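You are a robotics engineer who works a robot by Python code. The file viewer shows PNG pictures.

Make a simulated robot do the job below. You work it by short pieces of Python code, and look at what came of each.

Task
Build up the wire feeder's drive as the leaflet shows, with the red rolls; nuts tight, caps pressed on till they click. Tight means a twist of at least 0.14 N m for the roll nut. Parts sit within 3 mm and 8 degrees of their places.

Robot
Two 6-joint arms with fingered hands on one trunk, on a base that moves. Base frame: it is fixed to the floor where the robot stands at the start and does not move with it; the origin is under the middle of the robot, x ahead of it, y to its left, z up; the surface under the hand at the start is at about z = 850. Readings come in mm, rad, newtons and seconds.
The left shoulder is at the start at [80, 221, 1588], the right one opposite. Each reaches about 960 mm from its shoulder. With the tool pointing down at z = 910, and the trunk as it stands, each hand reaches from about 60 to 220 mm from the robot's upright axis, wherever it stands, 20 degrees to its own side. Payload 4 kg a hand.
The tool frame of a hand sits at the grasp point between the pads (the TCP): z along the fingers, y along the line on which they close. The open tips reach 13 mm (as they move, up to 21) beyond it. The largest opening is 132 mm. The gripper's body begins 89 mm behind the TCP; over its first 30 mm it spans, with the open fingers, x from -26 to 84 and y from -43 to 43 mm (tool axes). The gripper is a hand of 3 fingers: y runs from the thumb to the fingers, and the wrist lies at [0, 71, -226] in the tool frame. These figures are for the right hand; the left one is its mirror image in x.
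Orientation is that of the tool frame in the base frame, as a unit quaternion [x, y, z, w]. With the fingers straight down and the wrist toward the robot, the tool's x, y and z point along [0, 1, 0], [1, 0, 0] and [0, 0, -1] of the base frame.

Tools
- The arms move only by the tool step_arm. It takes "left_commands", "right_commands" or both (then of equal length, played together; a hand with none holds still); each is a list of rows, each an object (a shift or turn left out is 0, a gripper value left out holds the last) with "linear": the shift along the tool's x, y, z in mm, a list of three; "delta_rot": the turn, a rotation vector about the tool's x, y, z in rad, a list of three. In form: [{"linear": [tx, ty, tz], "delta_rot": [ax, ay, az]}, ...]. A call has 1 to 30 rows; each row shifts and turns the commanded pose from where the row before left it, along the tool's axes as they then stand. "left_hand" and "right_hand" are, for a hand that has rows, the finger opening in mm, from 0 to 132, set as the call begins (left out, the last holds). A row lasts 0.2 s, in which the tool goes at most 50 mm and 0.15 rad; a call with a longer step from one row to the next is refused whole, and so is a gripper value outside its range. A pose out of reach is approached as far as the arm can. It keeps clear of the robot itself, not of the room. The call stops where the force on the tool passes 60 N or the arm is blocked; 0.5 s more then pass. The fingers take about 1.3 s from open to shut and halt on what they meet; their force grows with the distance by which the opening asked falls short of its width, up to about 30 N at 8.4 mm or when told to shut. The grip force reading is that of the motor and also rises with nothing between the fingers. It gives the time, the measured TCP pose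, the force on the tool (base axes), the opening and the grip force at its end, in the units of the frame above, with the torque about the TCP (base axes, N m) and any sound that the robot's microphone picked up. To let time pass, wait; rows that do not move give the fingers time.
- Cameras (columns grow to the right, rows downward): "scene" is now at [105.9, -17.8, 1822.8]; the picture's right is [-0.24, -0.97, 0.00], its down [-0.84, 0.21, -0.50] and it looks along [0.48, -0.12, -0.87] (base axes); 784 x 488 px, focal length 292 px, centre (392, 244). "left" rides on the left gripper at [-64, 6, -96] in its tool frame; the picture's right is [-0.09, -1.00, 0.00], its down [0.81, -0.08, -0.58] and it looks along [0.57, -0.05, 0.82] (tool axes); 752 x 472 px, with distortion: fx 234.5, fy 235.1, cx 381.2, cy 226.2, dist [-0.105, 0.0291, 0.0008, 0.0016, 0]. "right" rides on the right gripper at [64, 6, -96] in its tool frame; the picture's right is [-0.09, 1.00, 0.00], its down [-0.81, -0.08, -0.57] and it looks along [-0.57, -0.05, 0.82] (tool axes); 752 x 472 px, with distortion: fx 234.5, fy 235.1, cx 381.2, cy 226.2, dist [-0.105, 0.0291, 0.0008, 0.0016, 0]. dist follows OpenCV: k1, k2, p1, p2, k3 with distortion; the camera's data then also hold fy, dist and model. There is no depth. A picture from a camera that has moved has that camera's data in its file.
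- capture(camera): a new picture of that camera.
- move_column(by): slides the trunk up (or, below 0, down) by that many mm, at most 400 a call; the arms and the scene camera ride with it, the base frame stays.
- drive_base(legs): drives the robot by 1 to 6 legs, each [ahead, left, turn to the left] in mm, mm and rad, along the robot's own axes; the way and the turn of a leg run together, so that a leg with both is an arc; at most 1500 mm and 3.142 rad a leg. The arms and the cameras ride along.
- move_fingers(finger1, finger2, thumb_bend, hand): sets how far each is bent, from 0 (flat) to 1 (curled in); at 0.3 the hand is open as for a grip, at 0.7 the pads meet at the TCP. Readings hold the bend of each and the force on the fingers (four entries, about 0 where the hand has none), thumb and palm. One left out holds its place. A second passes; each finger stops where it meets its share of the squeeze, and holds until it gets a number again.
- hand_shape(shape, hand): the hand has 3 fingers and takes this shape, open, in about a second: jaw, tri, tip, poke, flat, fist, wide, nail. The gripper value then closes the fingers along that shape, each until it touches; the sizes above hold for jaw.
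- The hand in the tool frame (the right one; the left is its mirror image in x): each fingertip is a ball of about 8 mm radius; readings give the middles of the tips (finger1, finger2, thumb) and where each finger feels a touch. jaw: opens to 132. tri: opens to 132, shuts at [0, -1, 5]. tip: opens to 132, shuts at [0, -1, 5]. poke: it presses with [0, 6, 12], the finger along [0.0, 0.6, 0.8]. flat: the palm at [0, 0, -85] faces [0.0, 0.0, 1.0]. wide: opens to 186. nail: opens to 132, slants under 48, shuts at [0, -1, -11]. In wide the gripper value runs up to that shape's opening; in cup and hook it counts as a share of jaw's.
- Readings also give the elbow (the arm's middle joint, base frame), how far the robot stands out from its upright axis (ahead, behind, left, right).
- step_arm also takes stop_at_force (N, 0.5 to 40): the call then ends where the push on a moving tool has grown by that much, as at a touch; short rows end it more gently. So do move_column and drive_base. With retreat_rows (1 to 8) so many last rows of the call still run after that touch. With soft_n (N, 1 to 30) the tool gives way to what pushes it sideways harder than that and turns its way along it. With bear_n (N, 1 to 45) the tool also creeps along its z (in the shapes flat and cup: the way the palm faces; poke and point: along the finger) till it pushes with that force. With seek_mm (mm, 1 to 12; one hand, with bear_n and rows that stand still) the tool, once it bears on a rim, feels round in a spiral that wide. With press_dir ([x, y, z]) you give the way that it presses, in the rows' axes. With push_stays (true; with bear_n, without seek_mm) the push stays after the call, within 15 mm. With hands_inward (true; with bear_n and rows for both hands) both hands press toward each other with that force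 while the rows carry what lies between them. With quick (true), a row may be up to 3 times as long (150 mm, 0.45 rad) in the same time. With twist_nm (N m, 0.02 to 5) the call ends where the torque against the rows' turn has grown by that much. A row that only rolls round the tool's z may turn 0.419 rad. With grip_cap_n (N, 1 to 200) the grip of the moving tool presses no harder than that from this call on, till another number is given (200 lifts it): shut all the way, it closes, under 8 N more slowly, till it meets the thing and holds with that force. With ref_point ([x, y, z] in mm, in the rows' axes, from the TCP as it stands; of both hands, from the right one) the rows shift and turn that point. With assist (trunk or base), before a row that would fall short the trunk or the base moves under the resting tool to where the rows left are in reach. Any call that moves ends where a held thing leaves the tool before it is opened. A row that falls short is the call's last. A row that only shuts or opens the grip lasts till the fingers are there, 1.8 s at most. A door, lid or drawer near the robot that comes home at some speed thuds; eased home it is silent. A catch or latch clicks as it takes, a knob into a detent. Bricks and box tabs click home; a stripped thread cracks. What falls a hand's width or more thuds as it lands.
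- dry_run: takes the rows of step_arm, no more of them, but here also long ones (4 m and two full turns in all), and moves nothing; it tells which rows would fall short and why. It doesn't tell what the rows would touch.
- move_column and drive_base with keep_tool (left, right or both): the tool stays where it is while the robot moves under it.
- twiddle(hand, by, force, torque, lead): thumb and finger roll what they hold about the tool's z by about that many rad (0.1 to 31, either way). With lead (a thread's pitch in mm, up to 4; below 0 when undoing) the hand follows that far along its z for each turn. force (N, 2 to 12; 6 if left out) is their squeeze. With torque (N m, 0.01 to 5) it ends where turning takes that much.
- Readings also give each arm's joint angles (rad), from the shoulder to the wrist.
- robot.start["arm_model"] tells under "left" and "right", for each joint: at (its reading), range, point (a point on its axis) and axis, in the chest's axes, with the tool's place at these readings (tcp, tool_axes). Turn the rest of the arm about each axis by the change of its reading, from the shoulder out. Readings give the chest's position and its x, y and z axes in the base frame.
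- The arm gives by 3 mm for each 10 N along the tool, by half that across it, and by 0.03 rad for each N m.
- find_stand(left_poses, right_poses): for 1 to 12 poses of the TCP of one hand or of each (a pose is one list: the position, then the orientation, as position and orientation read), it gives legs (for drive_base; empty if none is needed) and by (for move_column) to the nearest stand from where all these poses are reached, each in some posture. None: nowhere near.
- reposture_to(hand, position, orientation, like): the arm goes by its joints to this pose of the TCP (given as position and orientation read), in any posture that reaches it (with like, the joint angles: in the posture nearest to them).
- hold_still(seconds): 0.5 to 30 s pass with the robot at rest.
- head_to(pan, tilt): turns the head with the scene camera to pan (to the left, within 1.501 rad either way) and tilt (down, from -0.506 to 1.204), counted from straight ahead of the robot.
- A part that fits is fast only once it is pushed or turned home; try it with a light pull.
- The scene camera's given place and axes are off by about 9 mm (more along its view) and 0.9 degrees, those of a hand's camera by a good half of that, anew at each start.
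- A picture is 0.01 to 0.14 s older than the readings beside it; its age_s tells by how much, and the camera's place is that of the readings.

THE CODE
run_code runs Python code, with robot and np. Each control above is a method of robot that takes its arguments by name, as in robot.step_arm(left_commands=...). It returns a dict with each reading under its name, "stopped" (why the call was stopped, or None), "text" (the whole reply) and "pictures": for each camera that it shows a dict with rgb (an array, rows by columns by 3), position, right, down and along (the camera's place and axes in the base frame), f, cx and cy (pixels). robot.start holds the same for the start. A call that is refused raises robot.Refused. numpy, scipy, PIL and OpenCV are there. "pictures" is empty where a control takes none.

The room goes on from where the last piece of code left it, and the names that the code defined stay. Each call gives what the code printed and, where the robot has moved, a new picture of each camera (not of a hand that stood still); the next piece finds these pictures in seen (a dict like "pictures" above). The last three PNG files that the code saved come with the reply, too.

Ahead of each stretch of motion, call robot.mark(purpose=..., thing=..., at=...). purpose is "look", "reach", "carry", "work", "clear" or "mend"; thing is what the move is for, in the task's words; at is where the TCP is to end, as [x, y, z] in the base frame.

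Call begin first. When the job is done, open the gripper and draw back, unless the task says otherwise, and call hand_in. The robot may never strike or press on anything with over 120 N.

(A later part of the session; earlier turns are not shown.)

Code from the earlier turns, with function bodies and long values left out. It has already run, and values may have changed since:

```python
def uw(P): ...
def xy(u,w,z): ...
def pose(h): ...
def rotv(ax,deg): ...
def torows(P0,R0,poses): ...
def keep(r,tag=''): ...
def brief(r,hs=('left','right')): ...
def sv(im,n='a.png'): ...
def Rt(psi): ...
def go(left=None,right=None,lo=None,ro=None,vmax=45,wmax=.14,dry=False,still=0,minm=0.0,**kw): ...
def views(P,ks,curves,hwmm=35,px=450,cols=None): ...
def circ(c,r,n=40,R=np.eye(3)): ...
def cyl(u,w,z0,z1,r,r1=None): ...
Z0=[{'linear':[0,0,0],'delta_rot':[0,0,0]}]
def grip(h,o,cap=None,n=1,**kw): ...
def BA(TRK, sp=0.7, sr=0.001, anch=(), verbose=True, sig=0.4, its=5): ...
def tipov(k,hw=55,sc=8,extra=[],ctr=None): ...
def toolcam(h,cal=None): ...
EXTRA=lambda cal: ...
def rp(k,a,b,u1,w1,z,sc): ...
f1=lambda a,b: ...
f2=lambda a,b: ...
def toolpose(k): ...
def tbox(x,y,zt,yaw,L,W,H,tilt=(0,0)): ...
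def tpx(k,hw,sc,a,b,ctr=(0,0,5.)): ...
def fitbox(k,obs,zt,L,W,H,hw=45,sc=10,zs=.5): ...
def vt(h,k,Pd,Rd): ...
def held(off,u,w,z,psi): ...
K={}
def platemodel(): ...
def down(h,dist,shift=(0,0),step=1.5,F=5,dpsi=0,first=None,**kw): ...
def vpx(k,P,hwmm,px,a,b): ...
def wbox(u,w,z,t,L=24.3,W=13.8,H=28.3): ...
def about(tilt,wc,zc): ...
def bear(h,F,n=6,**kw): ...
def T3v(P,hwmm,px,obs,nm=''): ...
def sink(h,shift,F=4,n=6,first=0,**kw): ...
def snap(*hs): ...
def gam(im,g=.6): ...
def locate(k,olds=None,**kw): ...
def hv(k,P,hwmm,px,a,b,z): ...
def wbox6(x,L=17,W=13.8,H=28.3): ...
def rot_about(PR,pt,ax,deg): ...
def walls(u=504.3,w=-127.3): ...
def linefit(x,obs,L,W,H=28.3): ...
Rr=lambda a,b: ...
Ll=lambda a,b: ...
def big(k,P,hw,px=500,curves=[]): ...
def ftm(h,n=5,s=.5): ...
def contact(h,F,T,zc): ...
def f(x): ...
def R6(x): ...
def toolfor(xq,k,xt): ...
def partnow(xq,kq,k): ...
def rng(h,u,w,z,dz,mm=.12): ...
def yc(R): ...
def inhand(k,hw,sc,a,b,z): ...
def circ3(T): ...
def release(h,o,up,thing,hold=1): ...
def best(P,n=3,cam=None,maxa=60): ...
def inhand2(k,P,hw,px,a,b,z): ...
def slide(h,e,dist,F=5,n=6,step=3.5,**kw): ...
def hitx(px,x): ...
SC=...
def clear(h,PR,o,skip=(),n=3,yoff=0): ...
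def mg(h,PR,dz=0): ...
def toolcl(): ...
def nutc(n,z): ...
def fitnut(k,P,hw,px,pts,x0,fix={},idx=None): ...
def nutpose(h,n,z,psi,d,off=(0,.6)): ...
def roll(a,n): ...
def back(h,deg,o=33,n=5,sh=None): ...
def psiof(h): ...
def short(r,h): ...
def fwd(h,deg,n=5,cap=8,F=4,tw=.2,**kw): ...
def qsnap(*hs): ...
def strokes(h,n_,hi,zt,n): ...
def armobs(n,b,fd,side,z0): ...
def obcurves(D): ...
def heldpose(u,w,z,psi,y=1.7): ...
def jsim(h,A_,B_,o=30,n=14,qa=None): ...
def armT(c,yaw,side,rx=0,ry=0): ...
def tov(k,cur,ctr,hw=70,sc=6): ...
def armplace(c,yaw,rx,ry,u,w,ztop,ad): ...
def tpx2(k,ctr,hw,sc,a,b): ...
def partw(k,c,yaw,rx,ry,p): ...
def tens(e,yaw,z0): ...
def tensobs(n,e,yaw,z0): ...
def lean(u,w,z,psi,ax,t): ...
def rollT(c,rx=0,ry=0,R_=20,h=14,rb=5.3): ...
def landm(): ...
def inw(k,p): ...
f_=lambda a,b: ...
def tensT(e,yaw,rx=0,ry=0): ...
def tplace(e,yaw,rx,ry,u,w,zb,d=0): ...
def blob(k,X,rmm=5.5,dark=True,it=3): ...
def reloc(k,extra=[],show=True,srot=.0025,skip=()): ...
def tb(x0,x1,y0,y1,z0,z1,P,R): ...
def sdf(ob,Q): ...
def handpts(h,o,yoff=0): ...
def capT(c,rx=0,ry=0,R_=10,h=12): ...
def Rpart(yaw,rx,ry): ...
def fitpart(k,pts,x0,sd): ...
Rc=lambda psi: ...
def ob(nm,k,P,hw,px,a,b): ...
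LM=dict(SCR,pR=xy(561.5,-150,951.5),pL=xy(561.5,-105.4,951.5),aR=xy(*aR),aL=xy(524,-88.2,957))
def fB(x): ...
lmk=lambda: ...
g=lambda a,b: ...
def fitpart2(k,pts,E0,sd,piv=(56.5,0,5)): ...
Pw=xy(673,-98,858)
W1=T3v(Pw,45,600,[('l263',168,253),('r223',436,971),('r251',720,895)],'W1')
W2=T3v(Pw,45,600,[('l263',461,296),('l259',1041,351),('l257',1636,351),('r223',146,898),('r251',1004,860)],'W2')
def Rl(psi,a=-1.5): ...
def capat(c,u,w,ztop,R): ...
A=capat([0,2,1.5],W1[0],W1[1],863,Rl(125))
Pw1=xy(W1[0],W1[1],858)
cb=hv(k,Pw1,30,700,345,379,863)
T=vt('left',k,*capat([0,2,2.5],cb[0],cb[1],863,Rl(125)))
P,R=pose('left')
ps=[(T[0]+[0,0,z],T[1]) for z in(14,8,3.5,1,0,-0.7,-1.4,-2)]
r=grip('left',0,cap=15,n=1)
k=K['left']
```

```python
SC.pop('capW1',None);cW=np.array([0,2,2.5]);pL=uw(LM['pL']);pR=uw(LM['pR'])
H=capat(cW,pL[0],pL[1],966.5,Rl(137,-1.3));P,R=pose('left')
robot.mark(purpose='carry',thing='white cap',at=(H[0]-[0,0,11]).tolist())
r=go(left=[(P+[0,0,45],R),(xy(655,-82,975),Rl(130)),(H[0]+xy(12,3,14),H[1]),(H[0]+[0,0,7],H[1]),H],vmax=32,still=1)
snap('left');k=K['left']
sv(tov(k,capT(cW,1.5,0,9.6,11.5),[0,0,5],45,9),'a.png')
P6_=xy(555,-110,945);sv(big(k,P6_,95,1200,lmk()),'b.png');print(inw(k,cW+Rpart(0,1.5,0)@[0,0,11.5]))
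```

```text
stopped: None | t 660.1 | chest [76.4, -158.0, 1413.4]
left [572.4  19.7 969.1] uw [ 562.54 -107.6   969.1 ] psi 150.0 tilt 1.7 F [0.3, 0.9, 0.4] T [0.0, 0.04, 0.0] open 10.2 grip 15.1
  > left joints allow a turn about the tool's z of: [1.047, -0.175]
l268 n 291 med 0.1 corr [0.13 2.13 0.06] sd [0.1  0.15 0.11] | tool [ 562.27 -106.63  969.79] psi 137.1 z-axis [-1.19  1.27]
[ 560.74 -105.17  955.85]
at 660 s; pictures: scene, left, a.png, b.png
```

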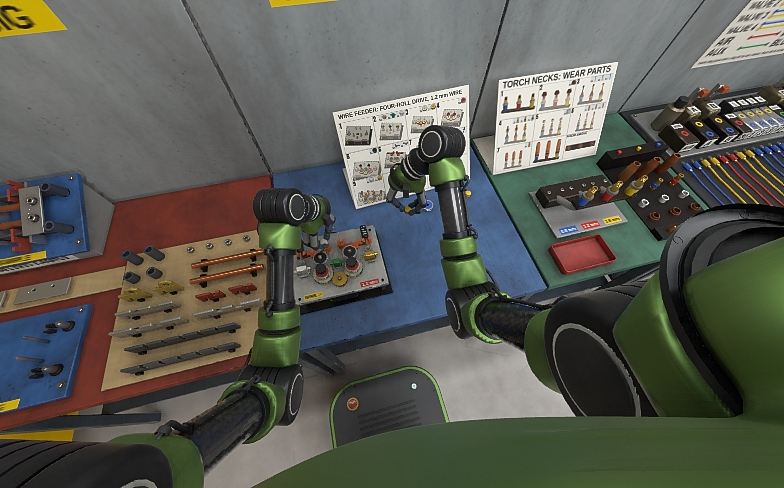

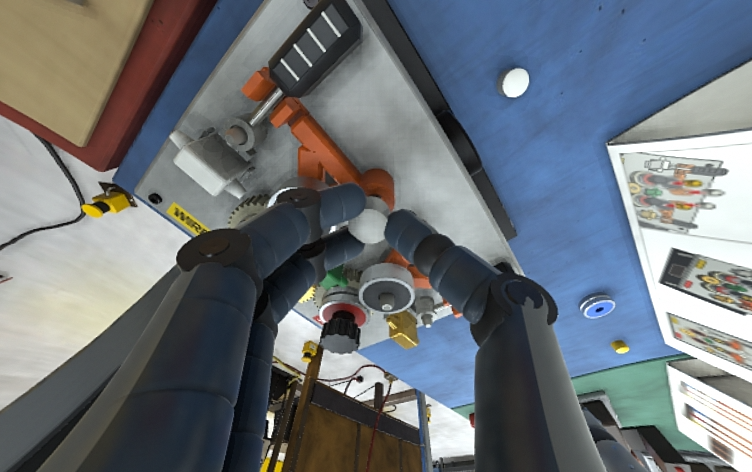

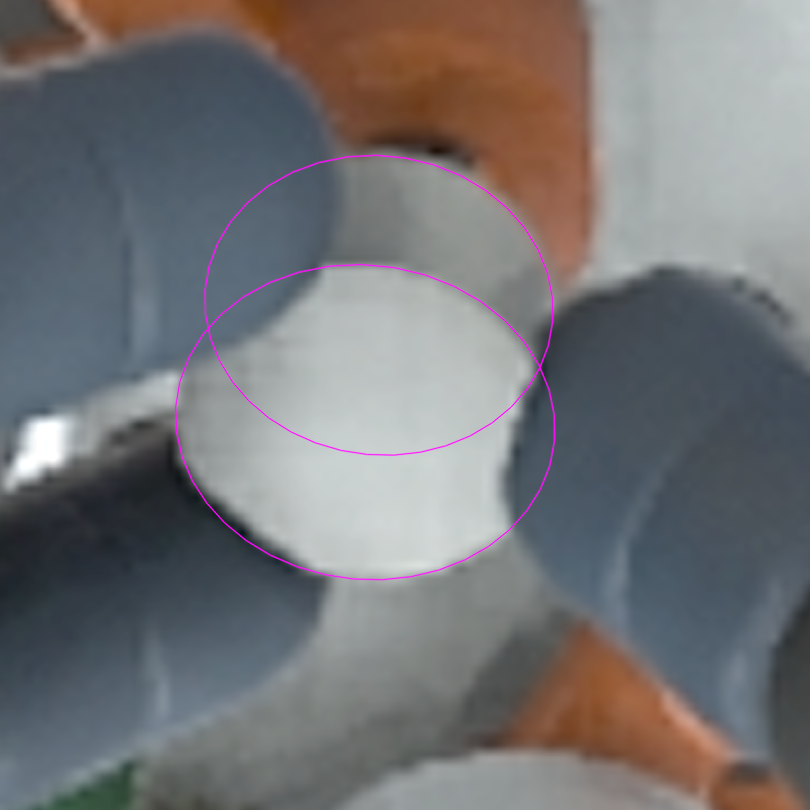

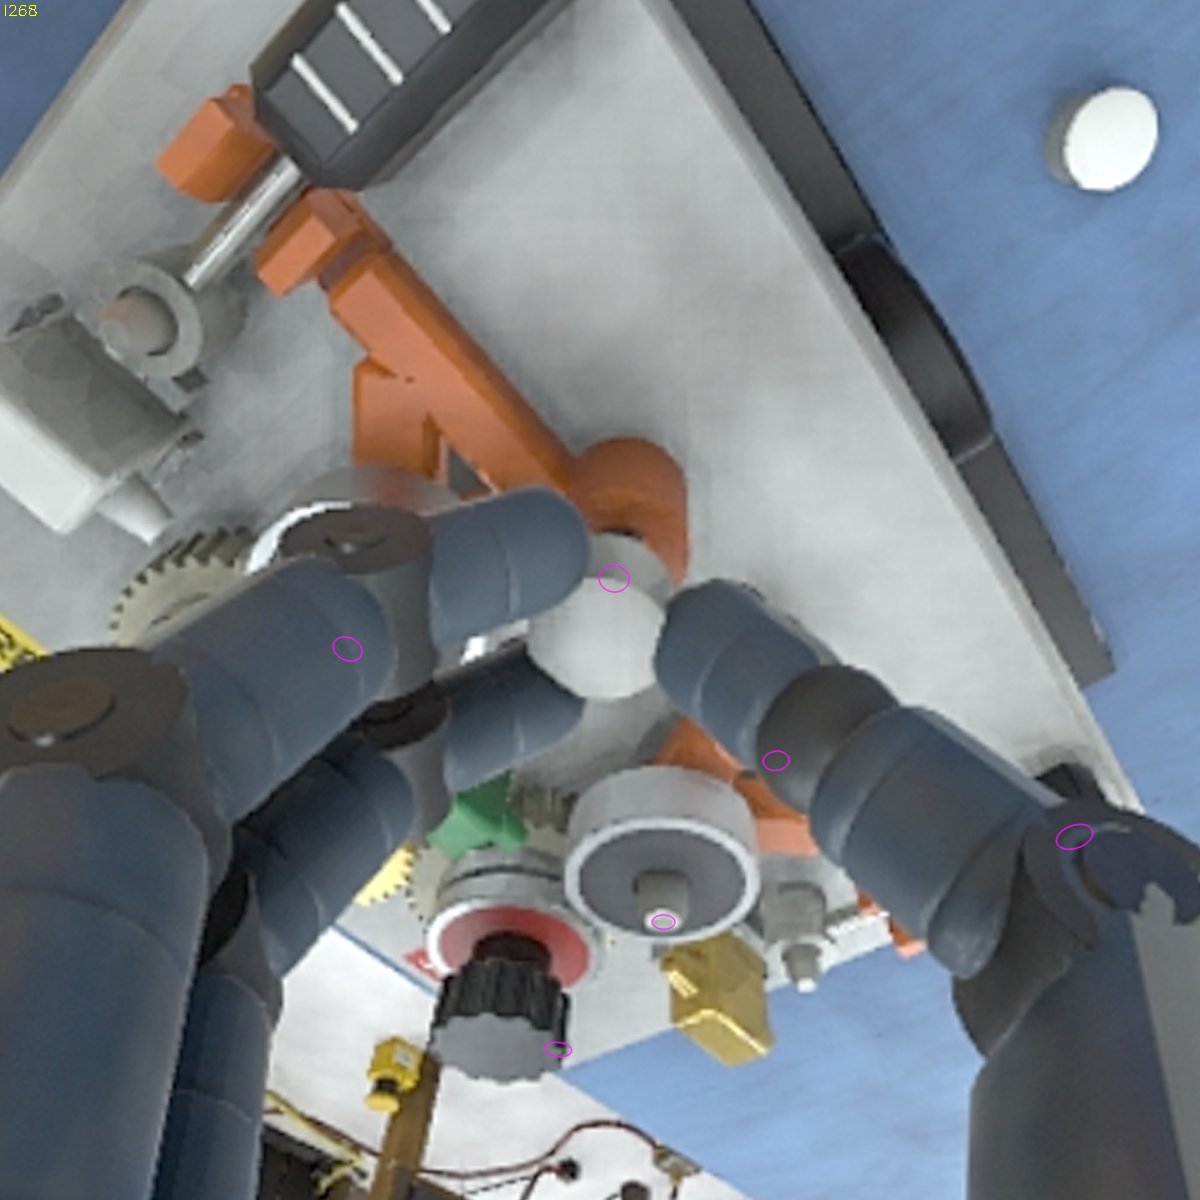

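```python
r=slide('left',(0.7,-0.2),3,F=5,n=6,step=1.5)
snap('left');k=K['left'];print(inw(k,cW+Rpart(0,1.5,0)@[0,0,11.5]),r.get('left_touch'))
sv(tov(k,capT(cW,1.5,0,9.6,11.5),[0,0,5],45,9),'a.png')
```

```text
stopped: None | t 662.2 | chest [74.8, -159.5, 1414.1]
left [573.6  19.5 955.5] uw [ 563.67 -108.06  955.5 ] psi 150.0 tilt 1.4 F [0.2, -0.7, 5.2] T [0.01, 0.03, 0.03] open 10.2 grip 15.1
  > left joints allow a turn about the tool's z of: [1.047, -0.175]
  sank 13.600000000000023 ff [8.7, 7.3, 0.0, 0.0, 14.3, 0.0]
l269 n 264 med 0.1 corr [ 1.    1.86 -0.33] sd [0.09 0.14 0.11] | tool [ 563.25 -107.19  957.29] psi 137.1 z-axis [-1.    1.24]
[ 561.76 -105.73  943.34] [[-7.9, 8.2, 3.8], [6.7, 7.7, 3.6], [0.1, -6.8, 3.3]]
at 662 s; pictures: scene, left, a.png
```

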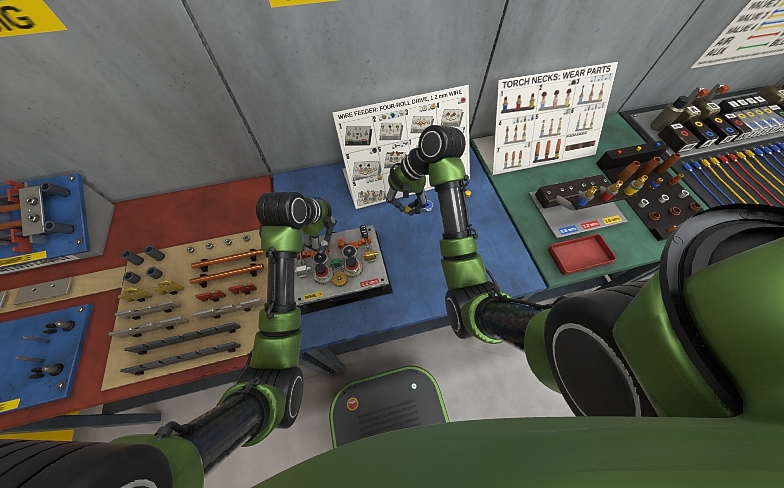

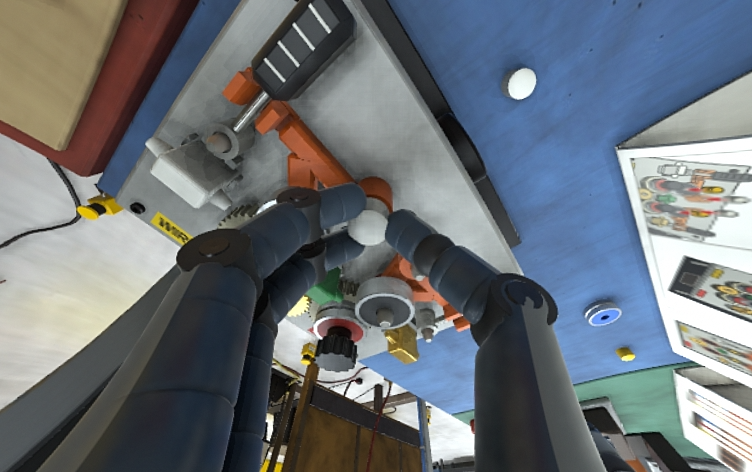

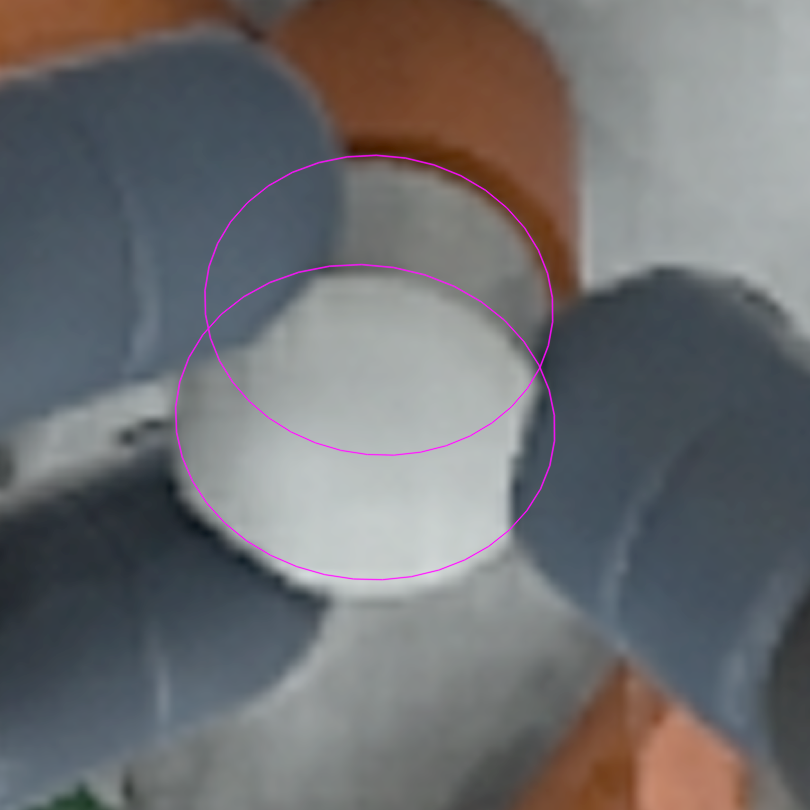

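```python
P,R=pose('left');robot.mark(purpose='work',thing='white cap',at=(P-[0,0,2]).tolist())
r=bear('left',15,n=7,grip_cap_n=28,left_hand=0)
snap('left');k=K['left'];print(inw(k,cW+Rpart(0,1.5,0)@[0,0,11.5]),r.get('left_touch'));print(r['text'][-900:])
sv(tov(k,capT(cW,1.5,0,9.6,11.5),[0,0,5],45,9),'a.png')
```

```text
stopped: None | t 664.0 | chest [73.0, -157.7, 1414.9]
left [573.8  20.6 955.5] uw [ 564.1  -107.04  955.5 ] psi 150.0 tilt 1.4 F [-1.6, -1.1, 14.0] T [-0.03, 0.15, 0.02] open 11.0 grip 27.7
  > left joints allow a turn about the tool's z of: [1.047, -0.175]
  sank 0.0 ff [16.5, 25.1, 0.1, 0.1, 28.3, 0.0]
l270 n 259 med 0.1 corr [-0.34  0.63 -1.01] sd [0.08 0.07 0.06] | tool [ 562.63 -107.03  955.63] psi 137.1 z-axis [-0.92  1.26]
[ 561.16 -105.56  941.69] [[-8.4, 7.5, 3.5], [8.4, 5.9, 6.5], [-0.1, -5.5, 1.8]]
]
right_orientation: [0.998, -0.059, 0.0, 0.023]
right_force: [-0.4, -1.4, 0.2]
right_mean force: [0.09, 0.17, -0.13]
right_ft_torque: [0.0, -0.01, 0.0]
right_opening: 10.8
right_grip_force: 14.2
right_shape: jaw
right_bend: [0.69, 0.67, 0.67]
right_finger forces: [7.9, 8.8, 0.0, 0.0, 12.7, 0.0]
right_fingertips: [[12.0, 9.1, 5.7], [-12.8, 13.1, 3.9], [0.1, -13.1, 2.7]]
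right_touch: [[6.7, 8.3, 3.9], [-7.5, 9.0, 4.3], [0.3, -7.0, 3.1]]
right_joint angles: [0.03, 0.298, 0.0, 1.871, 0.646, -1.862, 2.175]
right_elbow: [342.1, -328.3, 1068.6]
left joints allow a turn about the tool's z of: [1.047, -0.175]
trunk travel left (down, up): [-667.0, 173.0]
robot x, y, heading: [72.2, -155.6, 0.231]
stands out: [639.0, 290.0, 309.0, 295.0]
chest position: [73.0, -157.7, 1414.9]
chest axes: [[0.9743, 0.2253, -0.0007], [-0.2253, 0.9743, 0.0003], [0.0008, -0.0001, 1.0]]
head pan, tilt: [-0.243, 1.047]
at 664 s; pictures: scene, a.png
```

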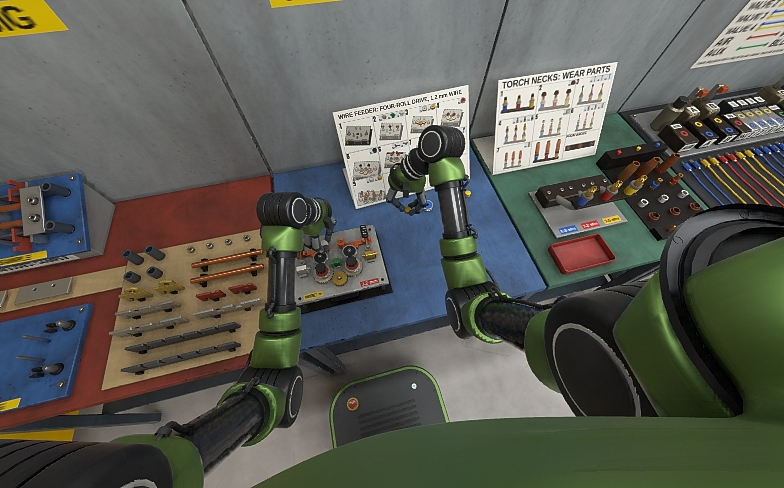

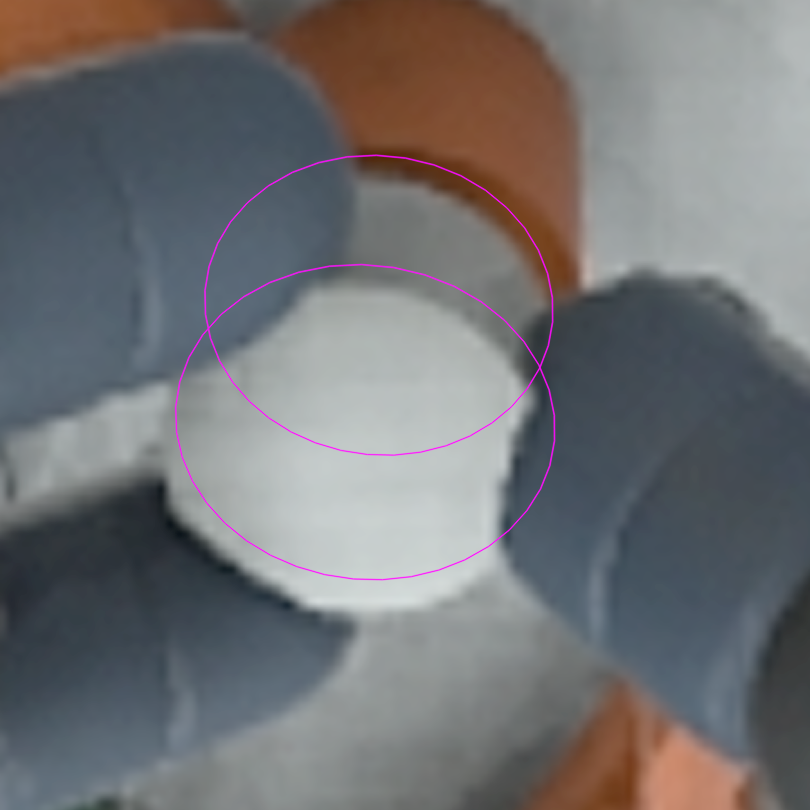

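```python
print(r['left_fingertips'])
Pv,Rv=toolpose(k)
T=vt('left',k,*capat([0,3.7,0],pL[0],pL[1],971.5,Rl(137,-1.3)));P,R=pose('left')
r=keep(robot.step_arm(left_commands=torows(P,R,[(P+[0,0,1.5],R),(P+[0,0,3],R),(P+[0,0,9],R),(T[0]-[0,0,1],T[1]),T]),left_hand=18));brief(r,('left',))
snap('left');k=K['left']
sv(big(k,xy(pL[0],pL[1],950),25,800,cyl(pL[0],pL[1],943.6,955.1,9.6)+[circ(xy(pL[0],pL[1],943.6),11.2)]),'a.png')
```

```text
[[-12.1, 11.2, 3.9], [11.7, 9.0, 4.2], [-0.4, -11.7, 1.7]]
stopped: None | t 665.5 | chest [76.0, -158.2, 1413.8]
left [576.3  19.3 962.9] uw [ 566.25 -108.86  962.9 ] psi 150.0 tilt 0.9 F [-0.3, -0.9, -0.2] T [0.04, 0.03, 0.01] open 16.6 grip 0.0
  > left joints allow a turn about the tool's z of: [1.047, -0.175]
l271 n 313 med 0.11 corr [-0.38  1.93  0.13] sd [0.1  0.14 0.11] | tool [ 564.94 -108.29  965.34] psi 137.1 z-axis [-0.95  0.64]
at 666 s; pictures: scene, left, a.png
```

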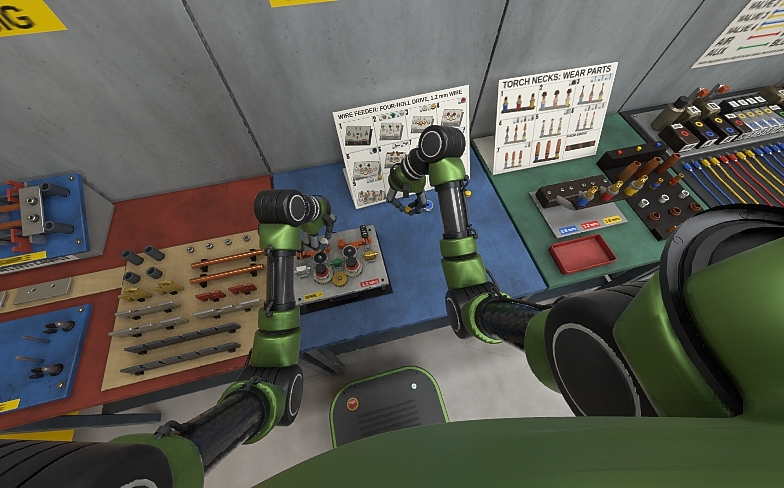

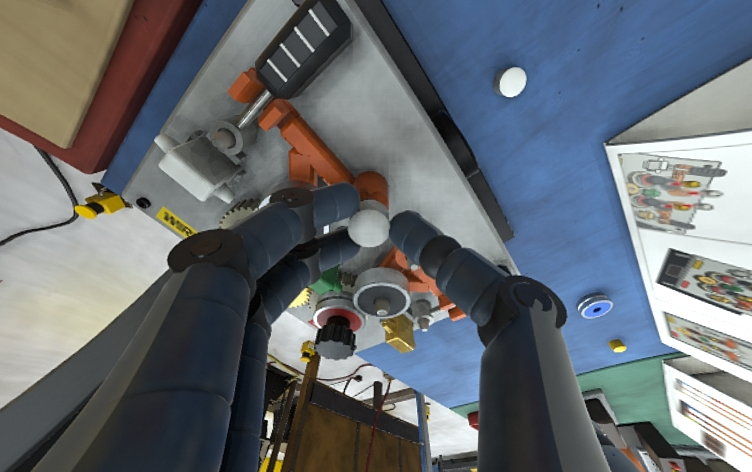

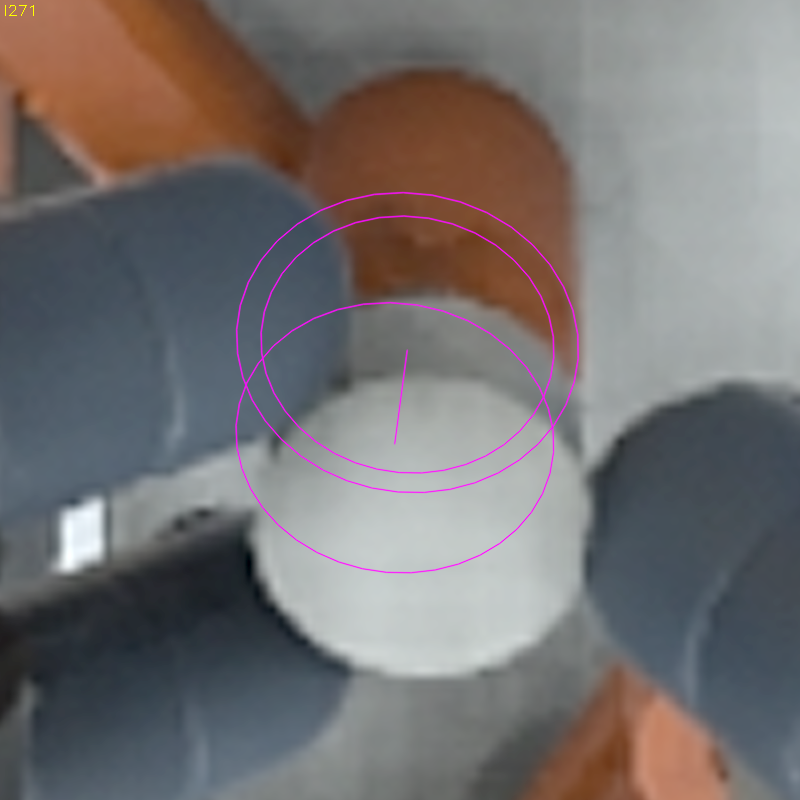

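```python
print(r['left_fingertips'],r['left_finger forces'],r.get('left_touch'))
robot.mark(purpose='mend',thing='white cap',at=capat(cW,pL[0],pL[1],956,Rl(137))[0].tolist())
sv(tov(k,capT(cW,1.5,0,9.6,11.5),[0,0,5],45,9),'b.png')
r=grip('left',0,cap=15,n=1)
snap('left');k=K['left']
sv(tov(k,capT(cW,1.5,0,9.6,11.5),[0,0,5],45,9),'a.png')
```

```text
[[-12.3, 14.7, 5.2], [12.5, 14.4, 5.1], [-0.1, -16.1, 3.1]] [0.2, 0.5, 0.0, 0.1, 0.5, 0.0] [None, [5.4, 9.2, 3.9], [-0.3, -7.2, 3.2]]
stopped: None | t 666.5 | chest [75.5, -157.9, 1413.9]
left [574.8  20.5 965.1] uw [ 565.06 -107.36  965.1 ] psi 150.0 tilt 0.9 F [-3.0, 1.8, 2.0] T [0.04, 0.01, -0.01] open 15.2 grip 14.6
  > left joints allow a turn about the tool's z of: [1.047, -0.175]
  tips [[-11.5, 9.5, 4.3], [11.5, 12.3, 4.3], [-0.5, -10.8, 0.6]] ff [2.0, 2.6, 0.1, 0.1, 1.4, 0.1] [('left_touch', [[-7.5, 5.8, 6.2], [8.1, 7.0, 6.1], [0.1, -7.2, 7.7]]), ('right_touch', [[6.7, 8.1, 4.2], [-7.9, 8.6, 3.9], [0.0, -6.5, 3.5]])]
l272 n 324 med 0.12 corr [0.66 0.76 1.29] sd [0.1  0.12 0.1 ] | tool [ 564.45 -107.55  965.16] psi 137.0 z-axis [-0.98  0.7 ]
at 666 s; pictures: scene, b.png, a.png
```

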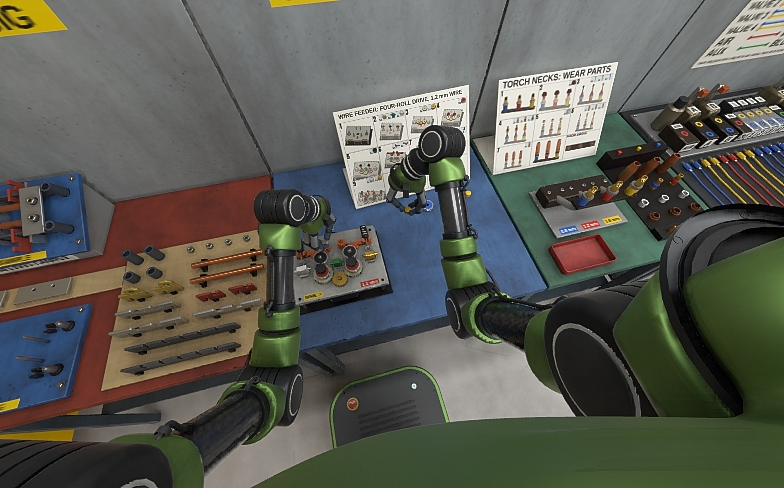

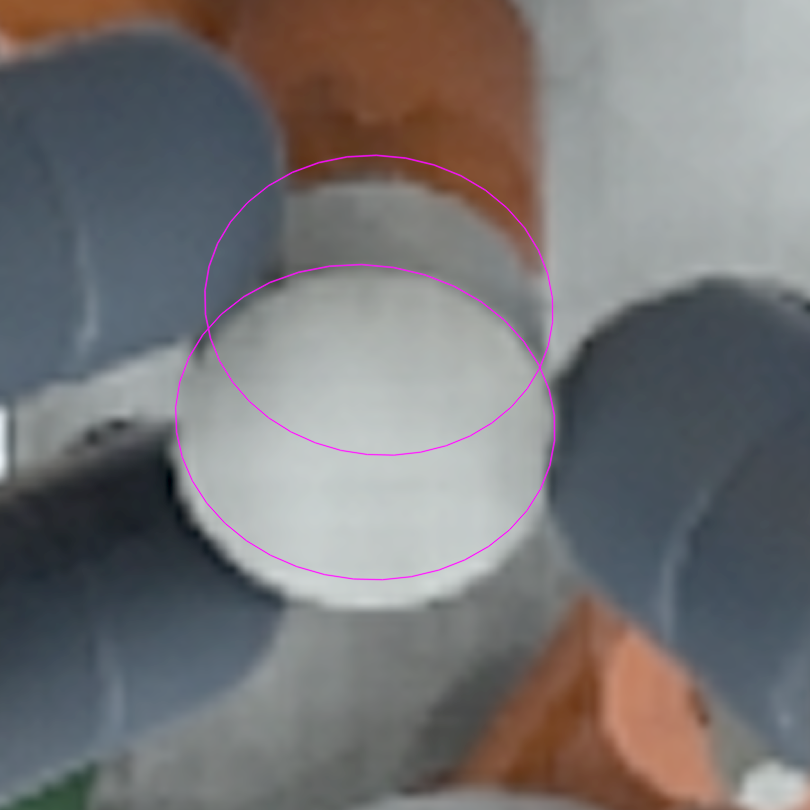

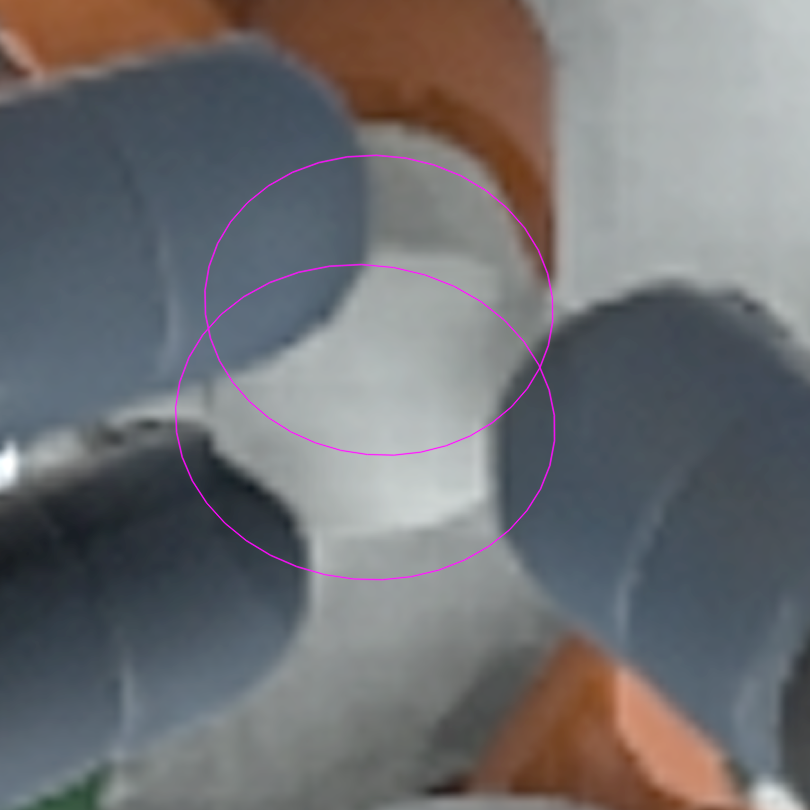

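```python
r=keep(robot.hold_still(seconds=.5));brief(r,('left',));print(r['left_fingertips'],r['left_finger forces'],r.get('left_touch'),r['left_mean force'])
snap('left');k=K['left']
sv(np.hstack([big(k,xy(pL[0],pL[1],950),25,800,cyl(pL[0],pL[1],944.8,956.3,9.6)+[circ(xy(pL[0],pL[1],943.6),11.2)]),big(k,xy(pL[0],pL[1],950),25,800)]),'a.png')
```

```text
stopped: None | t 667.0 | chest [73.3, -157.2, 1414.4]
left [574.   19.5 965.8] uw [ 564.06 -108.15  965.8 ] psi 150.0 tilt 0.8 F [-4.4, 1.5, 3.1] T [0.04, 0.08, 0.03] open 11.4 grip 15.2
[[-12.3, 8.0, 4.3], [11.7, 10.3, 3.9], [-0.2, -9.1, 1.0]] [4.9, 6.3, 0.1, 0.1, 7.4, 0.1] [[-7.2, 5.1, 9.7], [7.6, 6.4, 9.1], [0.1, -8.2, 10.1]] [-3.0, 1.58, 2.73]
l273 n 299 med 0.12 corr [ 0.9   1.42 -0.48] sd [0.1  0.14 0.11] | tool [ 564.18 -107.08  966.08] psi 137.1 z-axis [-0.97  0.6 ]
at 667 s; pictures: scene, left, a.png
```

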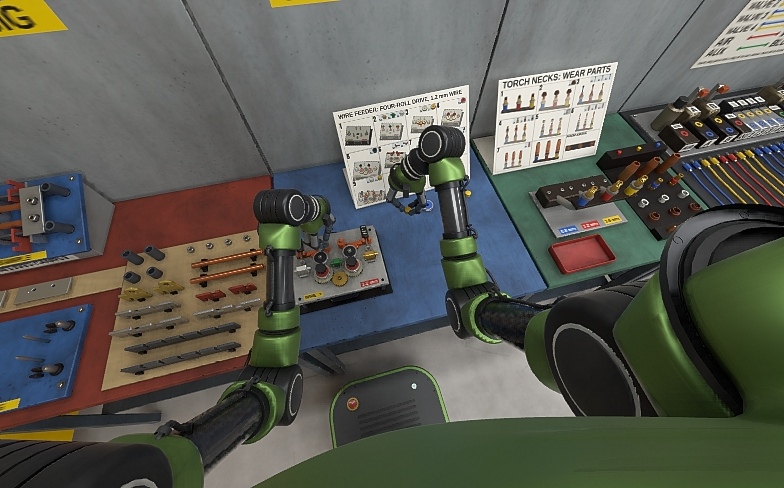

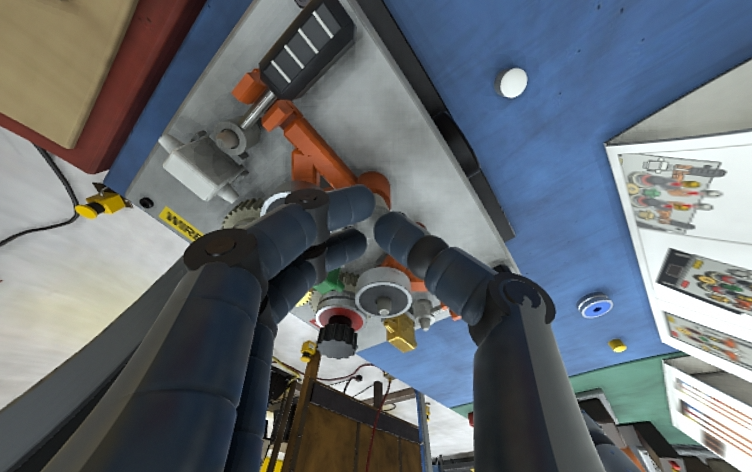

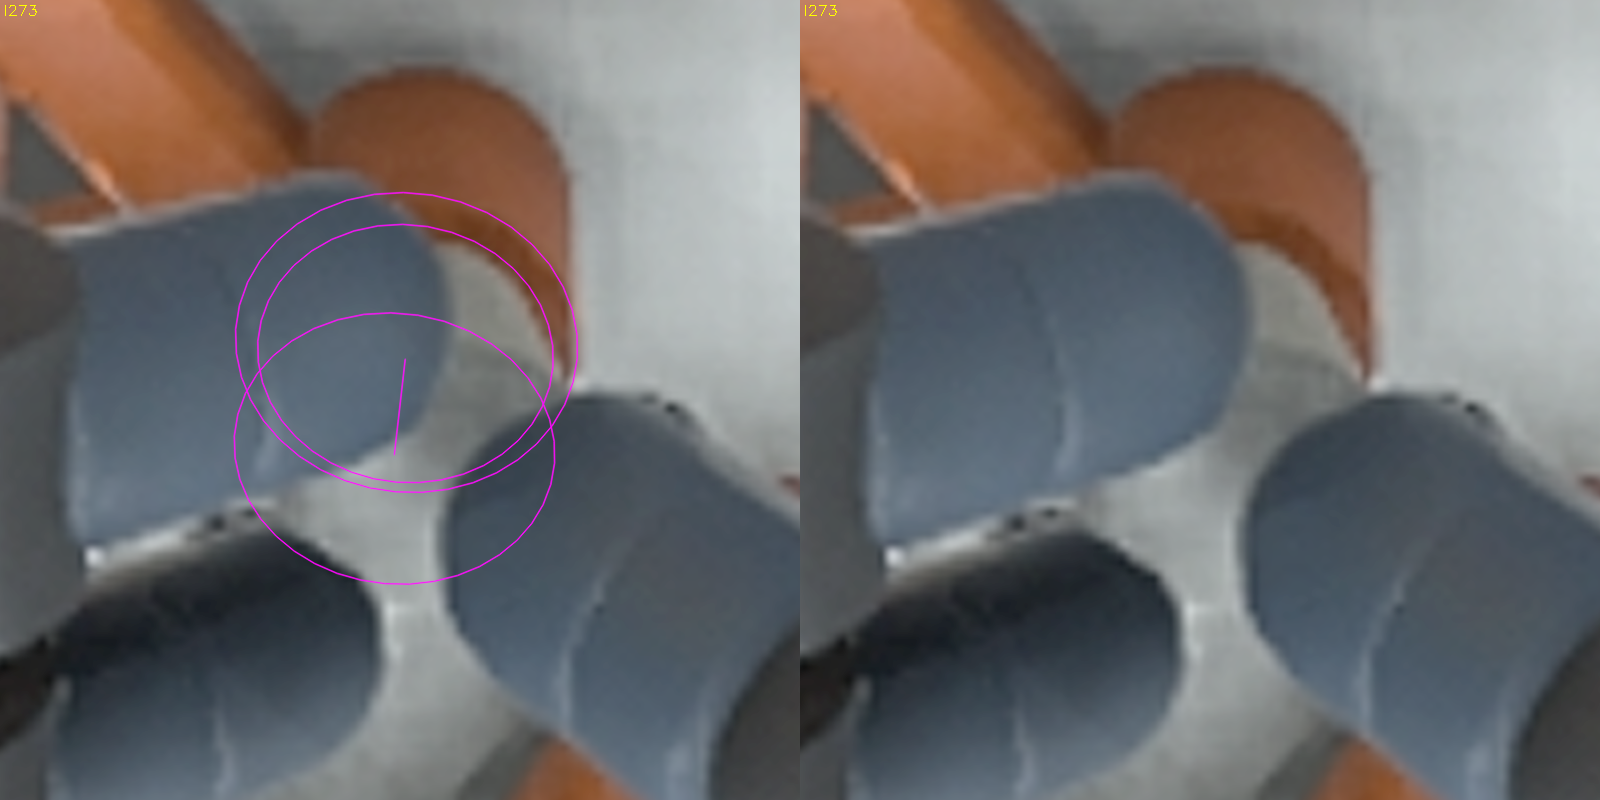

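```python
P,R=pose('left');robot.mark(purpose='work',thing='white cap',at=(P-[0,0,3]).tolist())
rows=torows(P,R,[(P+R@np.array([0,1.0,0]),R)])+Z0*9
r=keep(robot.step_arm(left_commands=rows,bear_n=22,soft_n=1.5,grip_cap_n=30,left_hand=0));brief(r,('left',));print(r['left_fingertips'],r['left_finger forces'],r.get('left_touch'),r['left_mean force'])
snap('left');k=K['left']
sv(np.hstack([big(k,xy(pL[0],pL[1],950),25,800,cyl(pL[0],pL[1],943.6,955.1,9.6)+[circ(xy(pL[0],pL[1],943.6),11.2)]),big(k,xy(pL[0],pL[1],950),25,800)]),'a.png')
```

```text
stopped: None | t 669.2 | chest [73.5, -158.4, 1415.0]
left [574.5  20.3 962.9] uw [ 564.72 -107.48  962.9 ] psi 149.8 tilt 0.3 F [0.5, -0.3, 20.8] T [-0.06, -0.06, -0.05] open 12.3 grip 30.3
  > left joints allow a turn about the tool's z of: [1.047, -0.175]
  > heard: snap
[[-12.3, 8.0, 4.3], [11.5, 10.7, 4.3], [-0.1, -7.2, -0.8]] [17.3, 18.2, 0.0, 0.0, 37.2, 0.0] [[-7.7, 7.0, 10.4], [8.1, 8.2, 10.1], [-0.4, -5.1, 9.1]] [-2.36, 1.1, 19.41]
l274 n 297 med 0.12 corr [-0.85  1.62  0.51] sd [0.1  0.09 0.08] | tool [ 564.43 -106.94  963.5 ] psi 137.0 z-axis [-0.27  0.34]
at 669 s; pictures: scene, a.png
```

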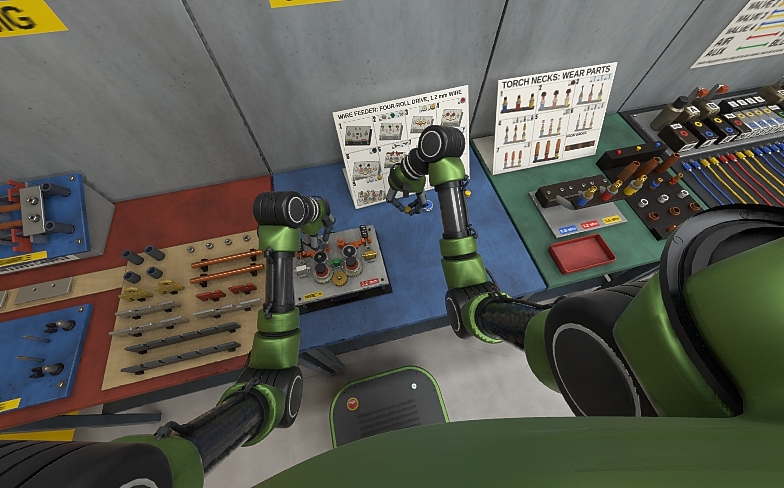

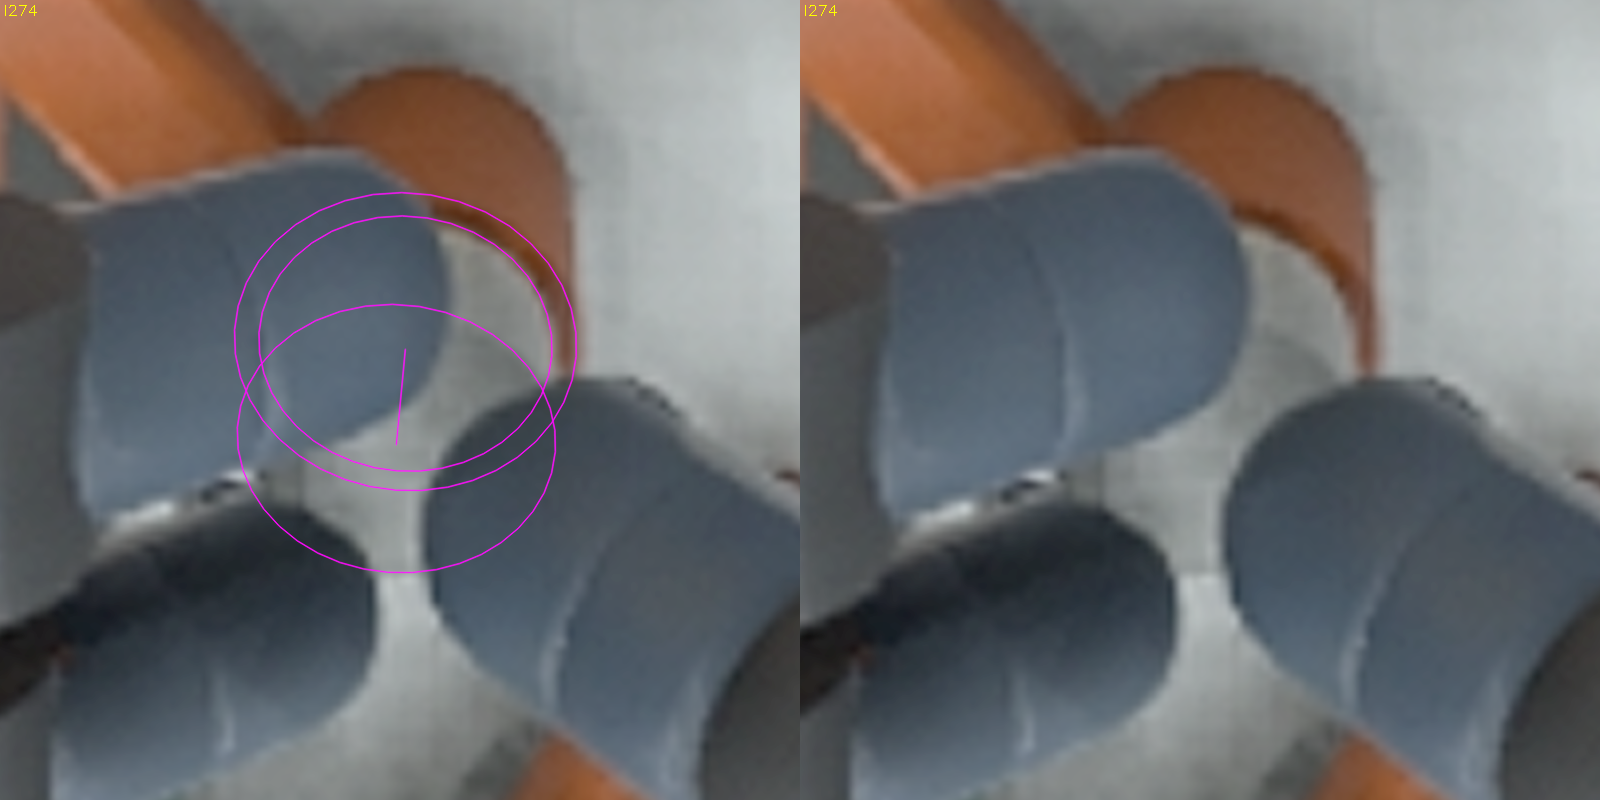

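```python
SC['wL']=('c',pL[0],pL[1],943.6,955.3,9.7)
P,R=pose('left');robot.mark(purpose='clear',thing='white cap',at=(P+[0,0,25]).tolist())
r=keep(robot.step_arm(left_commands=torows(P,R,[(P+[0,0,z],R) for z in(6,11,19,30)]),left_hand=24));brief(r,('left',))
snap('left');k=K['left']
sv(np.hstack([big(k,xy(pL[0],pL[1],950),25,800,cyl(pL[0],pL[1],943.6,955.1,9.6)+[circ(xy(pL[0],pL[1],943.6),11.2)]),big(k,xy(pL[0],pL[1],950),25,800)]),'a.png')
A=capat([0,2,2.5],W2[0],W2[1],863,Rl(118))
robot.mark(purpose='reach',thing='second white cap',at=A[0].tolist())
r=go(left=[(xy(650,-118,980),Rl(124)),(A[0]+xy(0,0,60),A[1]),(A[0]+[0,0,19],A[1])],still=1)
snap('left');k=K['left'];Pw2=xy(W2[0],W2[1],858)
sv(big(k,Pw2,30,700,cyl(W2[0],W2[1],851.5,863,9.7)),'b.png')
```

```text
stopped: None | t 670.5 | chest [75.5, -158.6, 1414.6]
left [572.7  20.3 980.7] uw [ 562.97 -107.09  980.7 ] psi 150.0 tilt 1.1 F [0.5, -0.6, -0.6] T [0.02, -0.01, -0.01] open 24.8 grip 0.1
  > left joints allow a turn about the tool's z of: [1.047, -0.175]
l275 n 378 med 0.12 corr [-0.33  2.76 -0.23] sd [0.11 0.13 0.11] | tool [ 561.99 -105.54  982.99] psi 136.9 z-axis [-1.3   0.58]
stopped: None | t 672.2 | chest [75.9, -158.5, 1414.7]
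left [688.   31.3 886.6] uw [ 677.84 -121.9   886.6 ] psi 130.8 tilt 1.6 F [0.1, -0.3, -0.6] T [-0.02, 0.01, 0.02] open 24.5 grip 0.0
  > left joints allow a turn about the tool's z of: [1.745, -0.524]
l276 n 154 med 0.12 corr [-0.44  0.49 -1.8 ] sd [0.19 0.24 0.16] | tool [ 677.99 -121.84  886.65] psi 117.9 z-axis [-0.62  1.58]
at 672 s; pictures: scene, left, a.png, b.png
```

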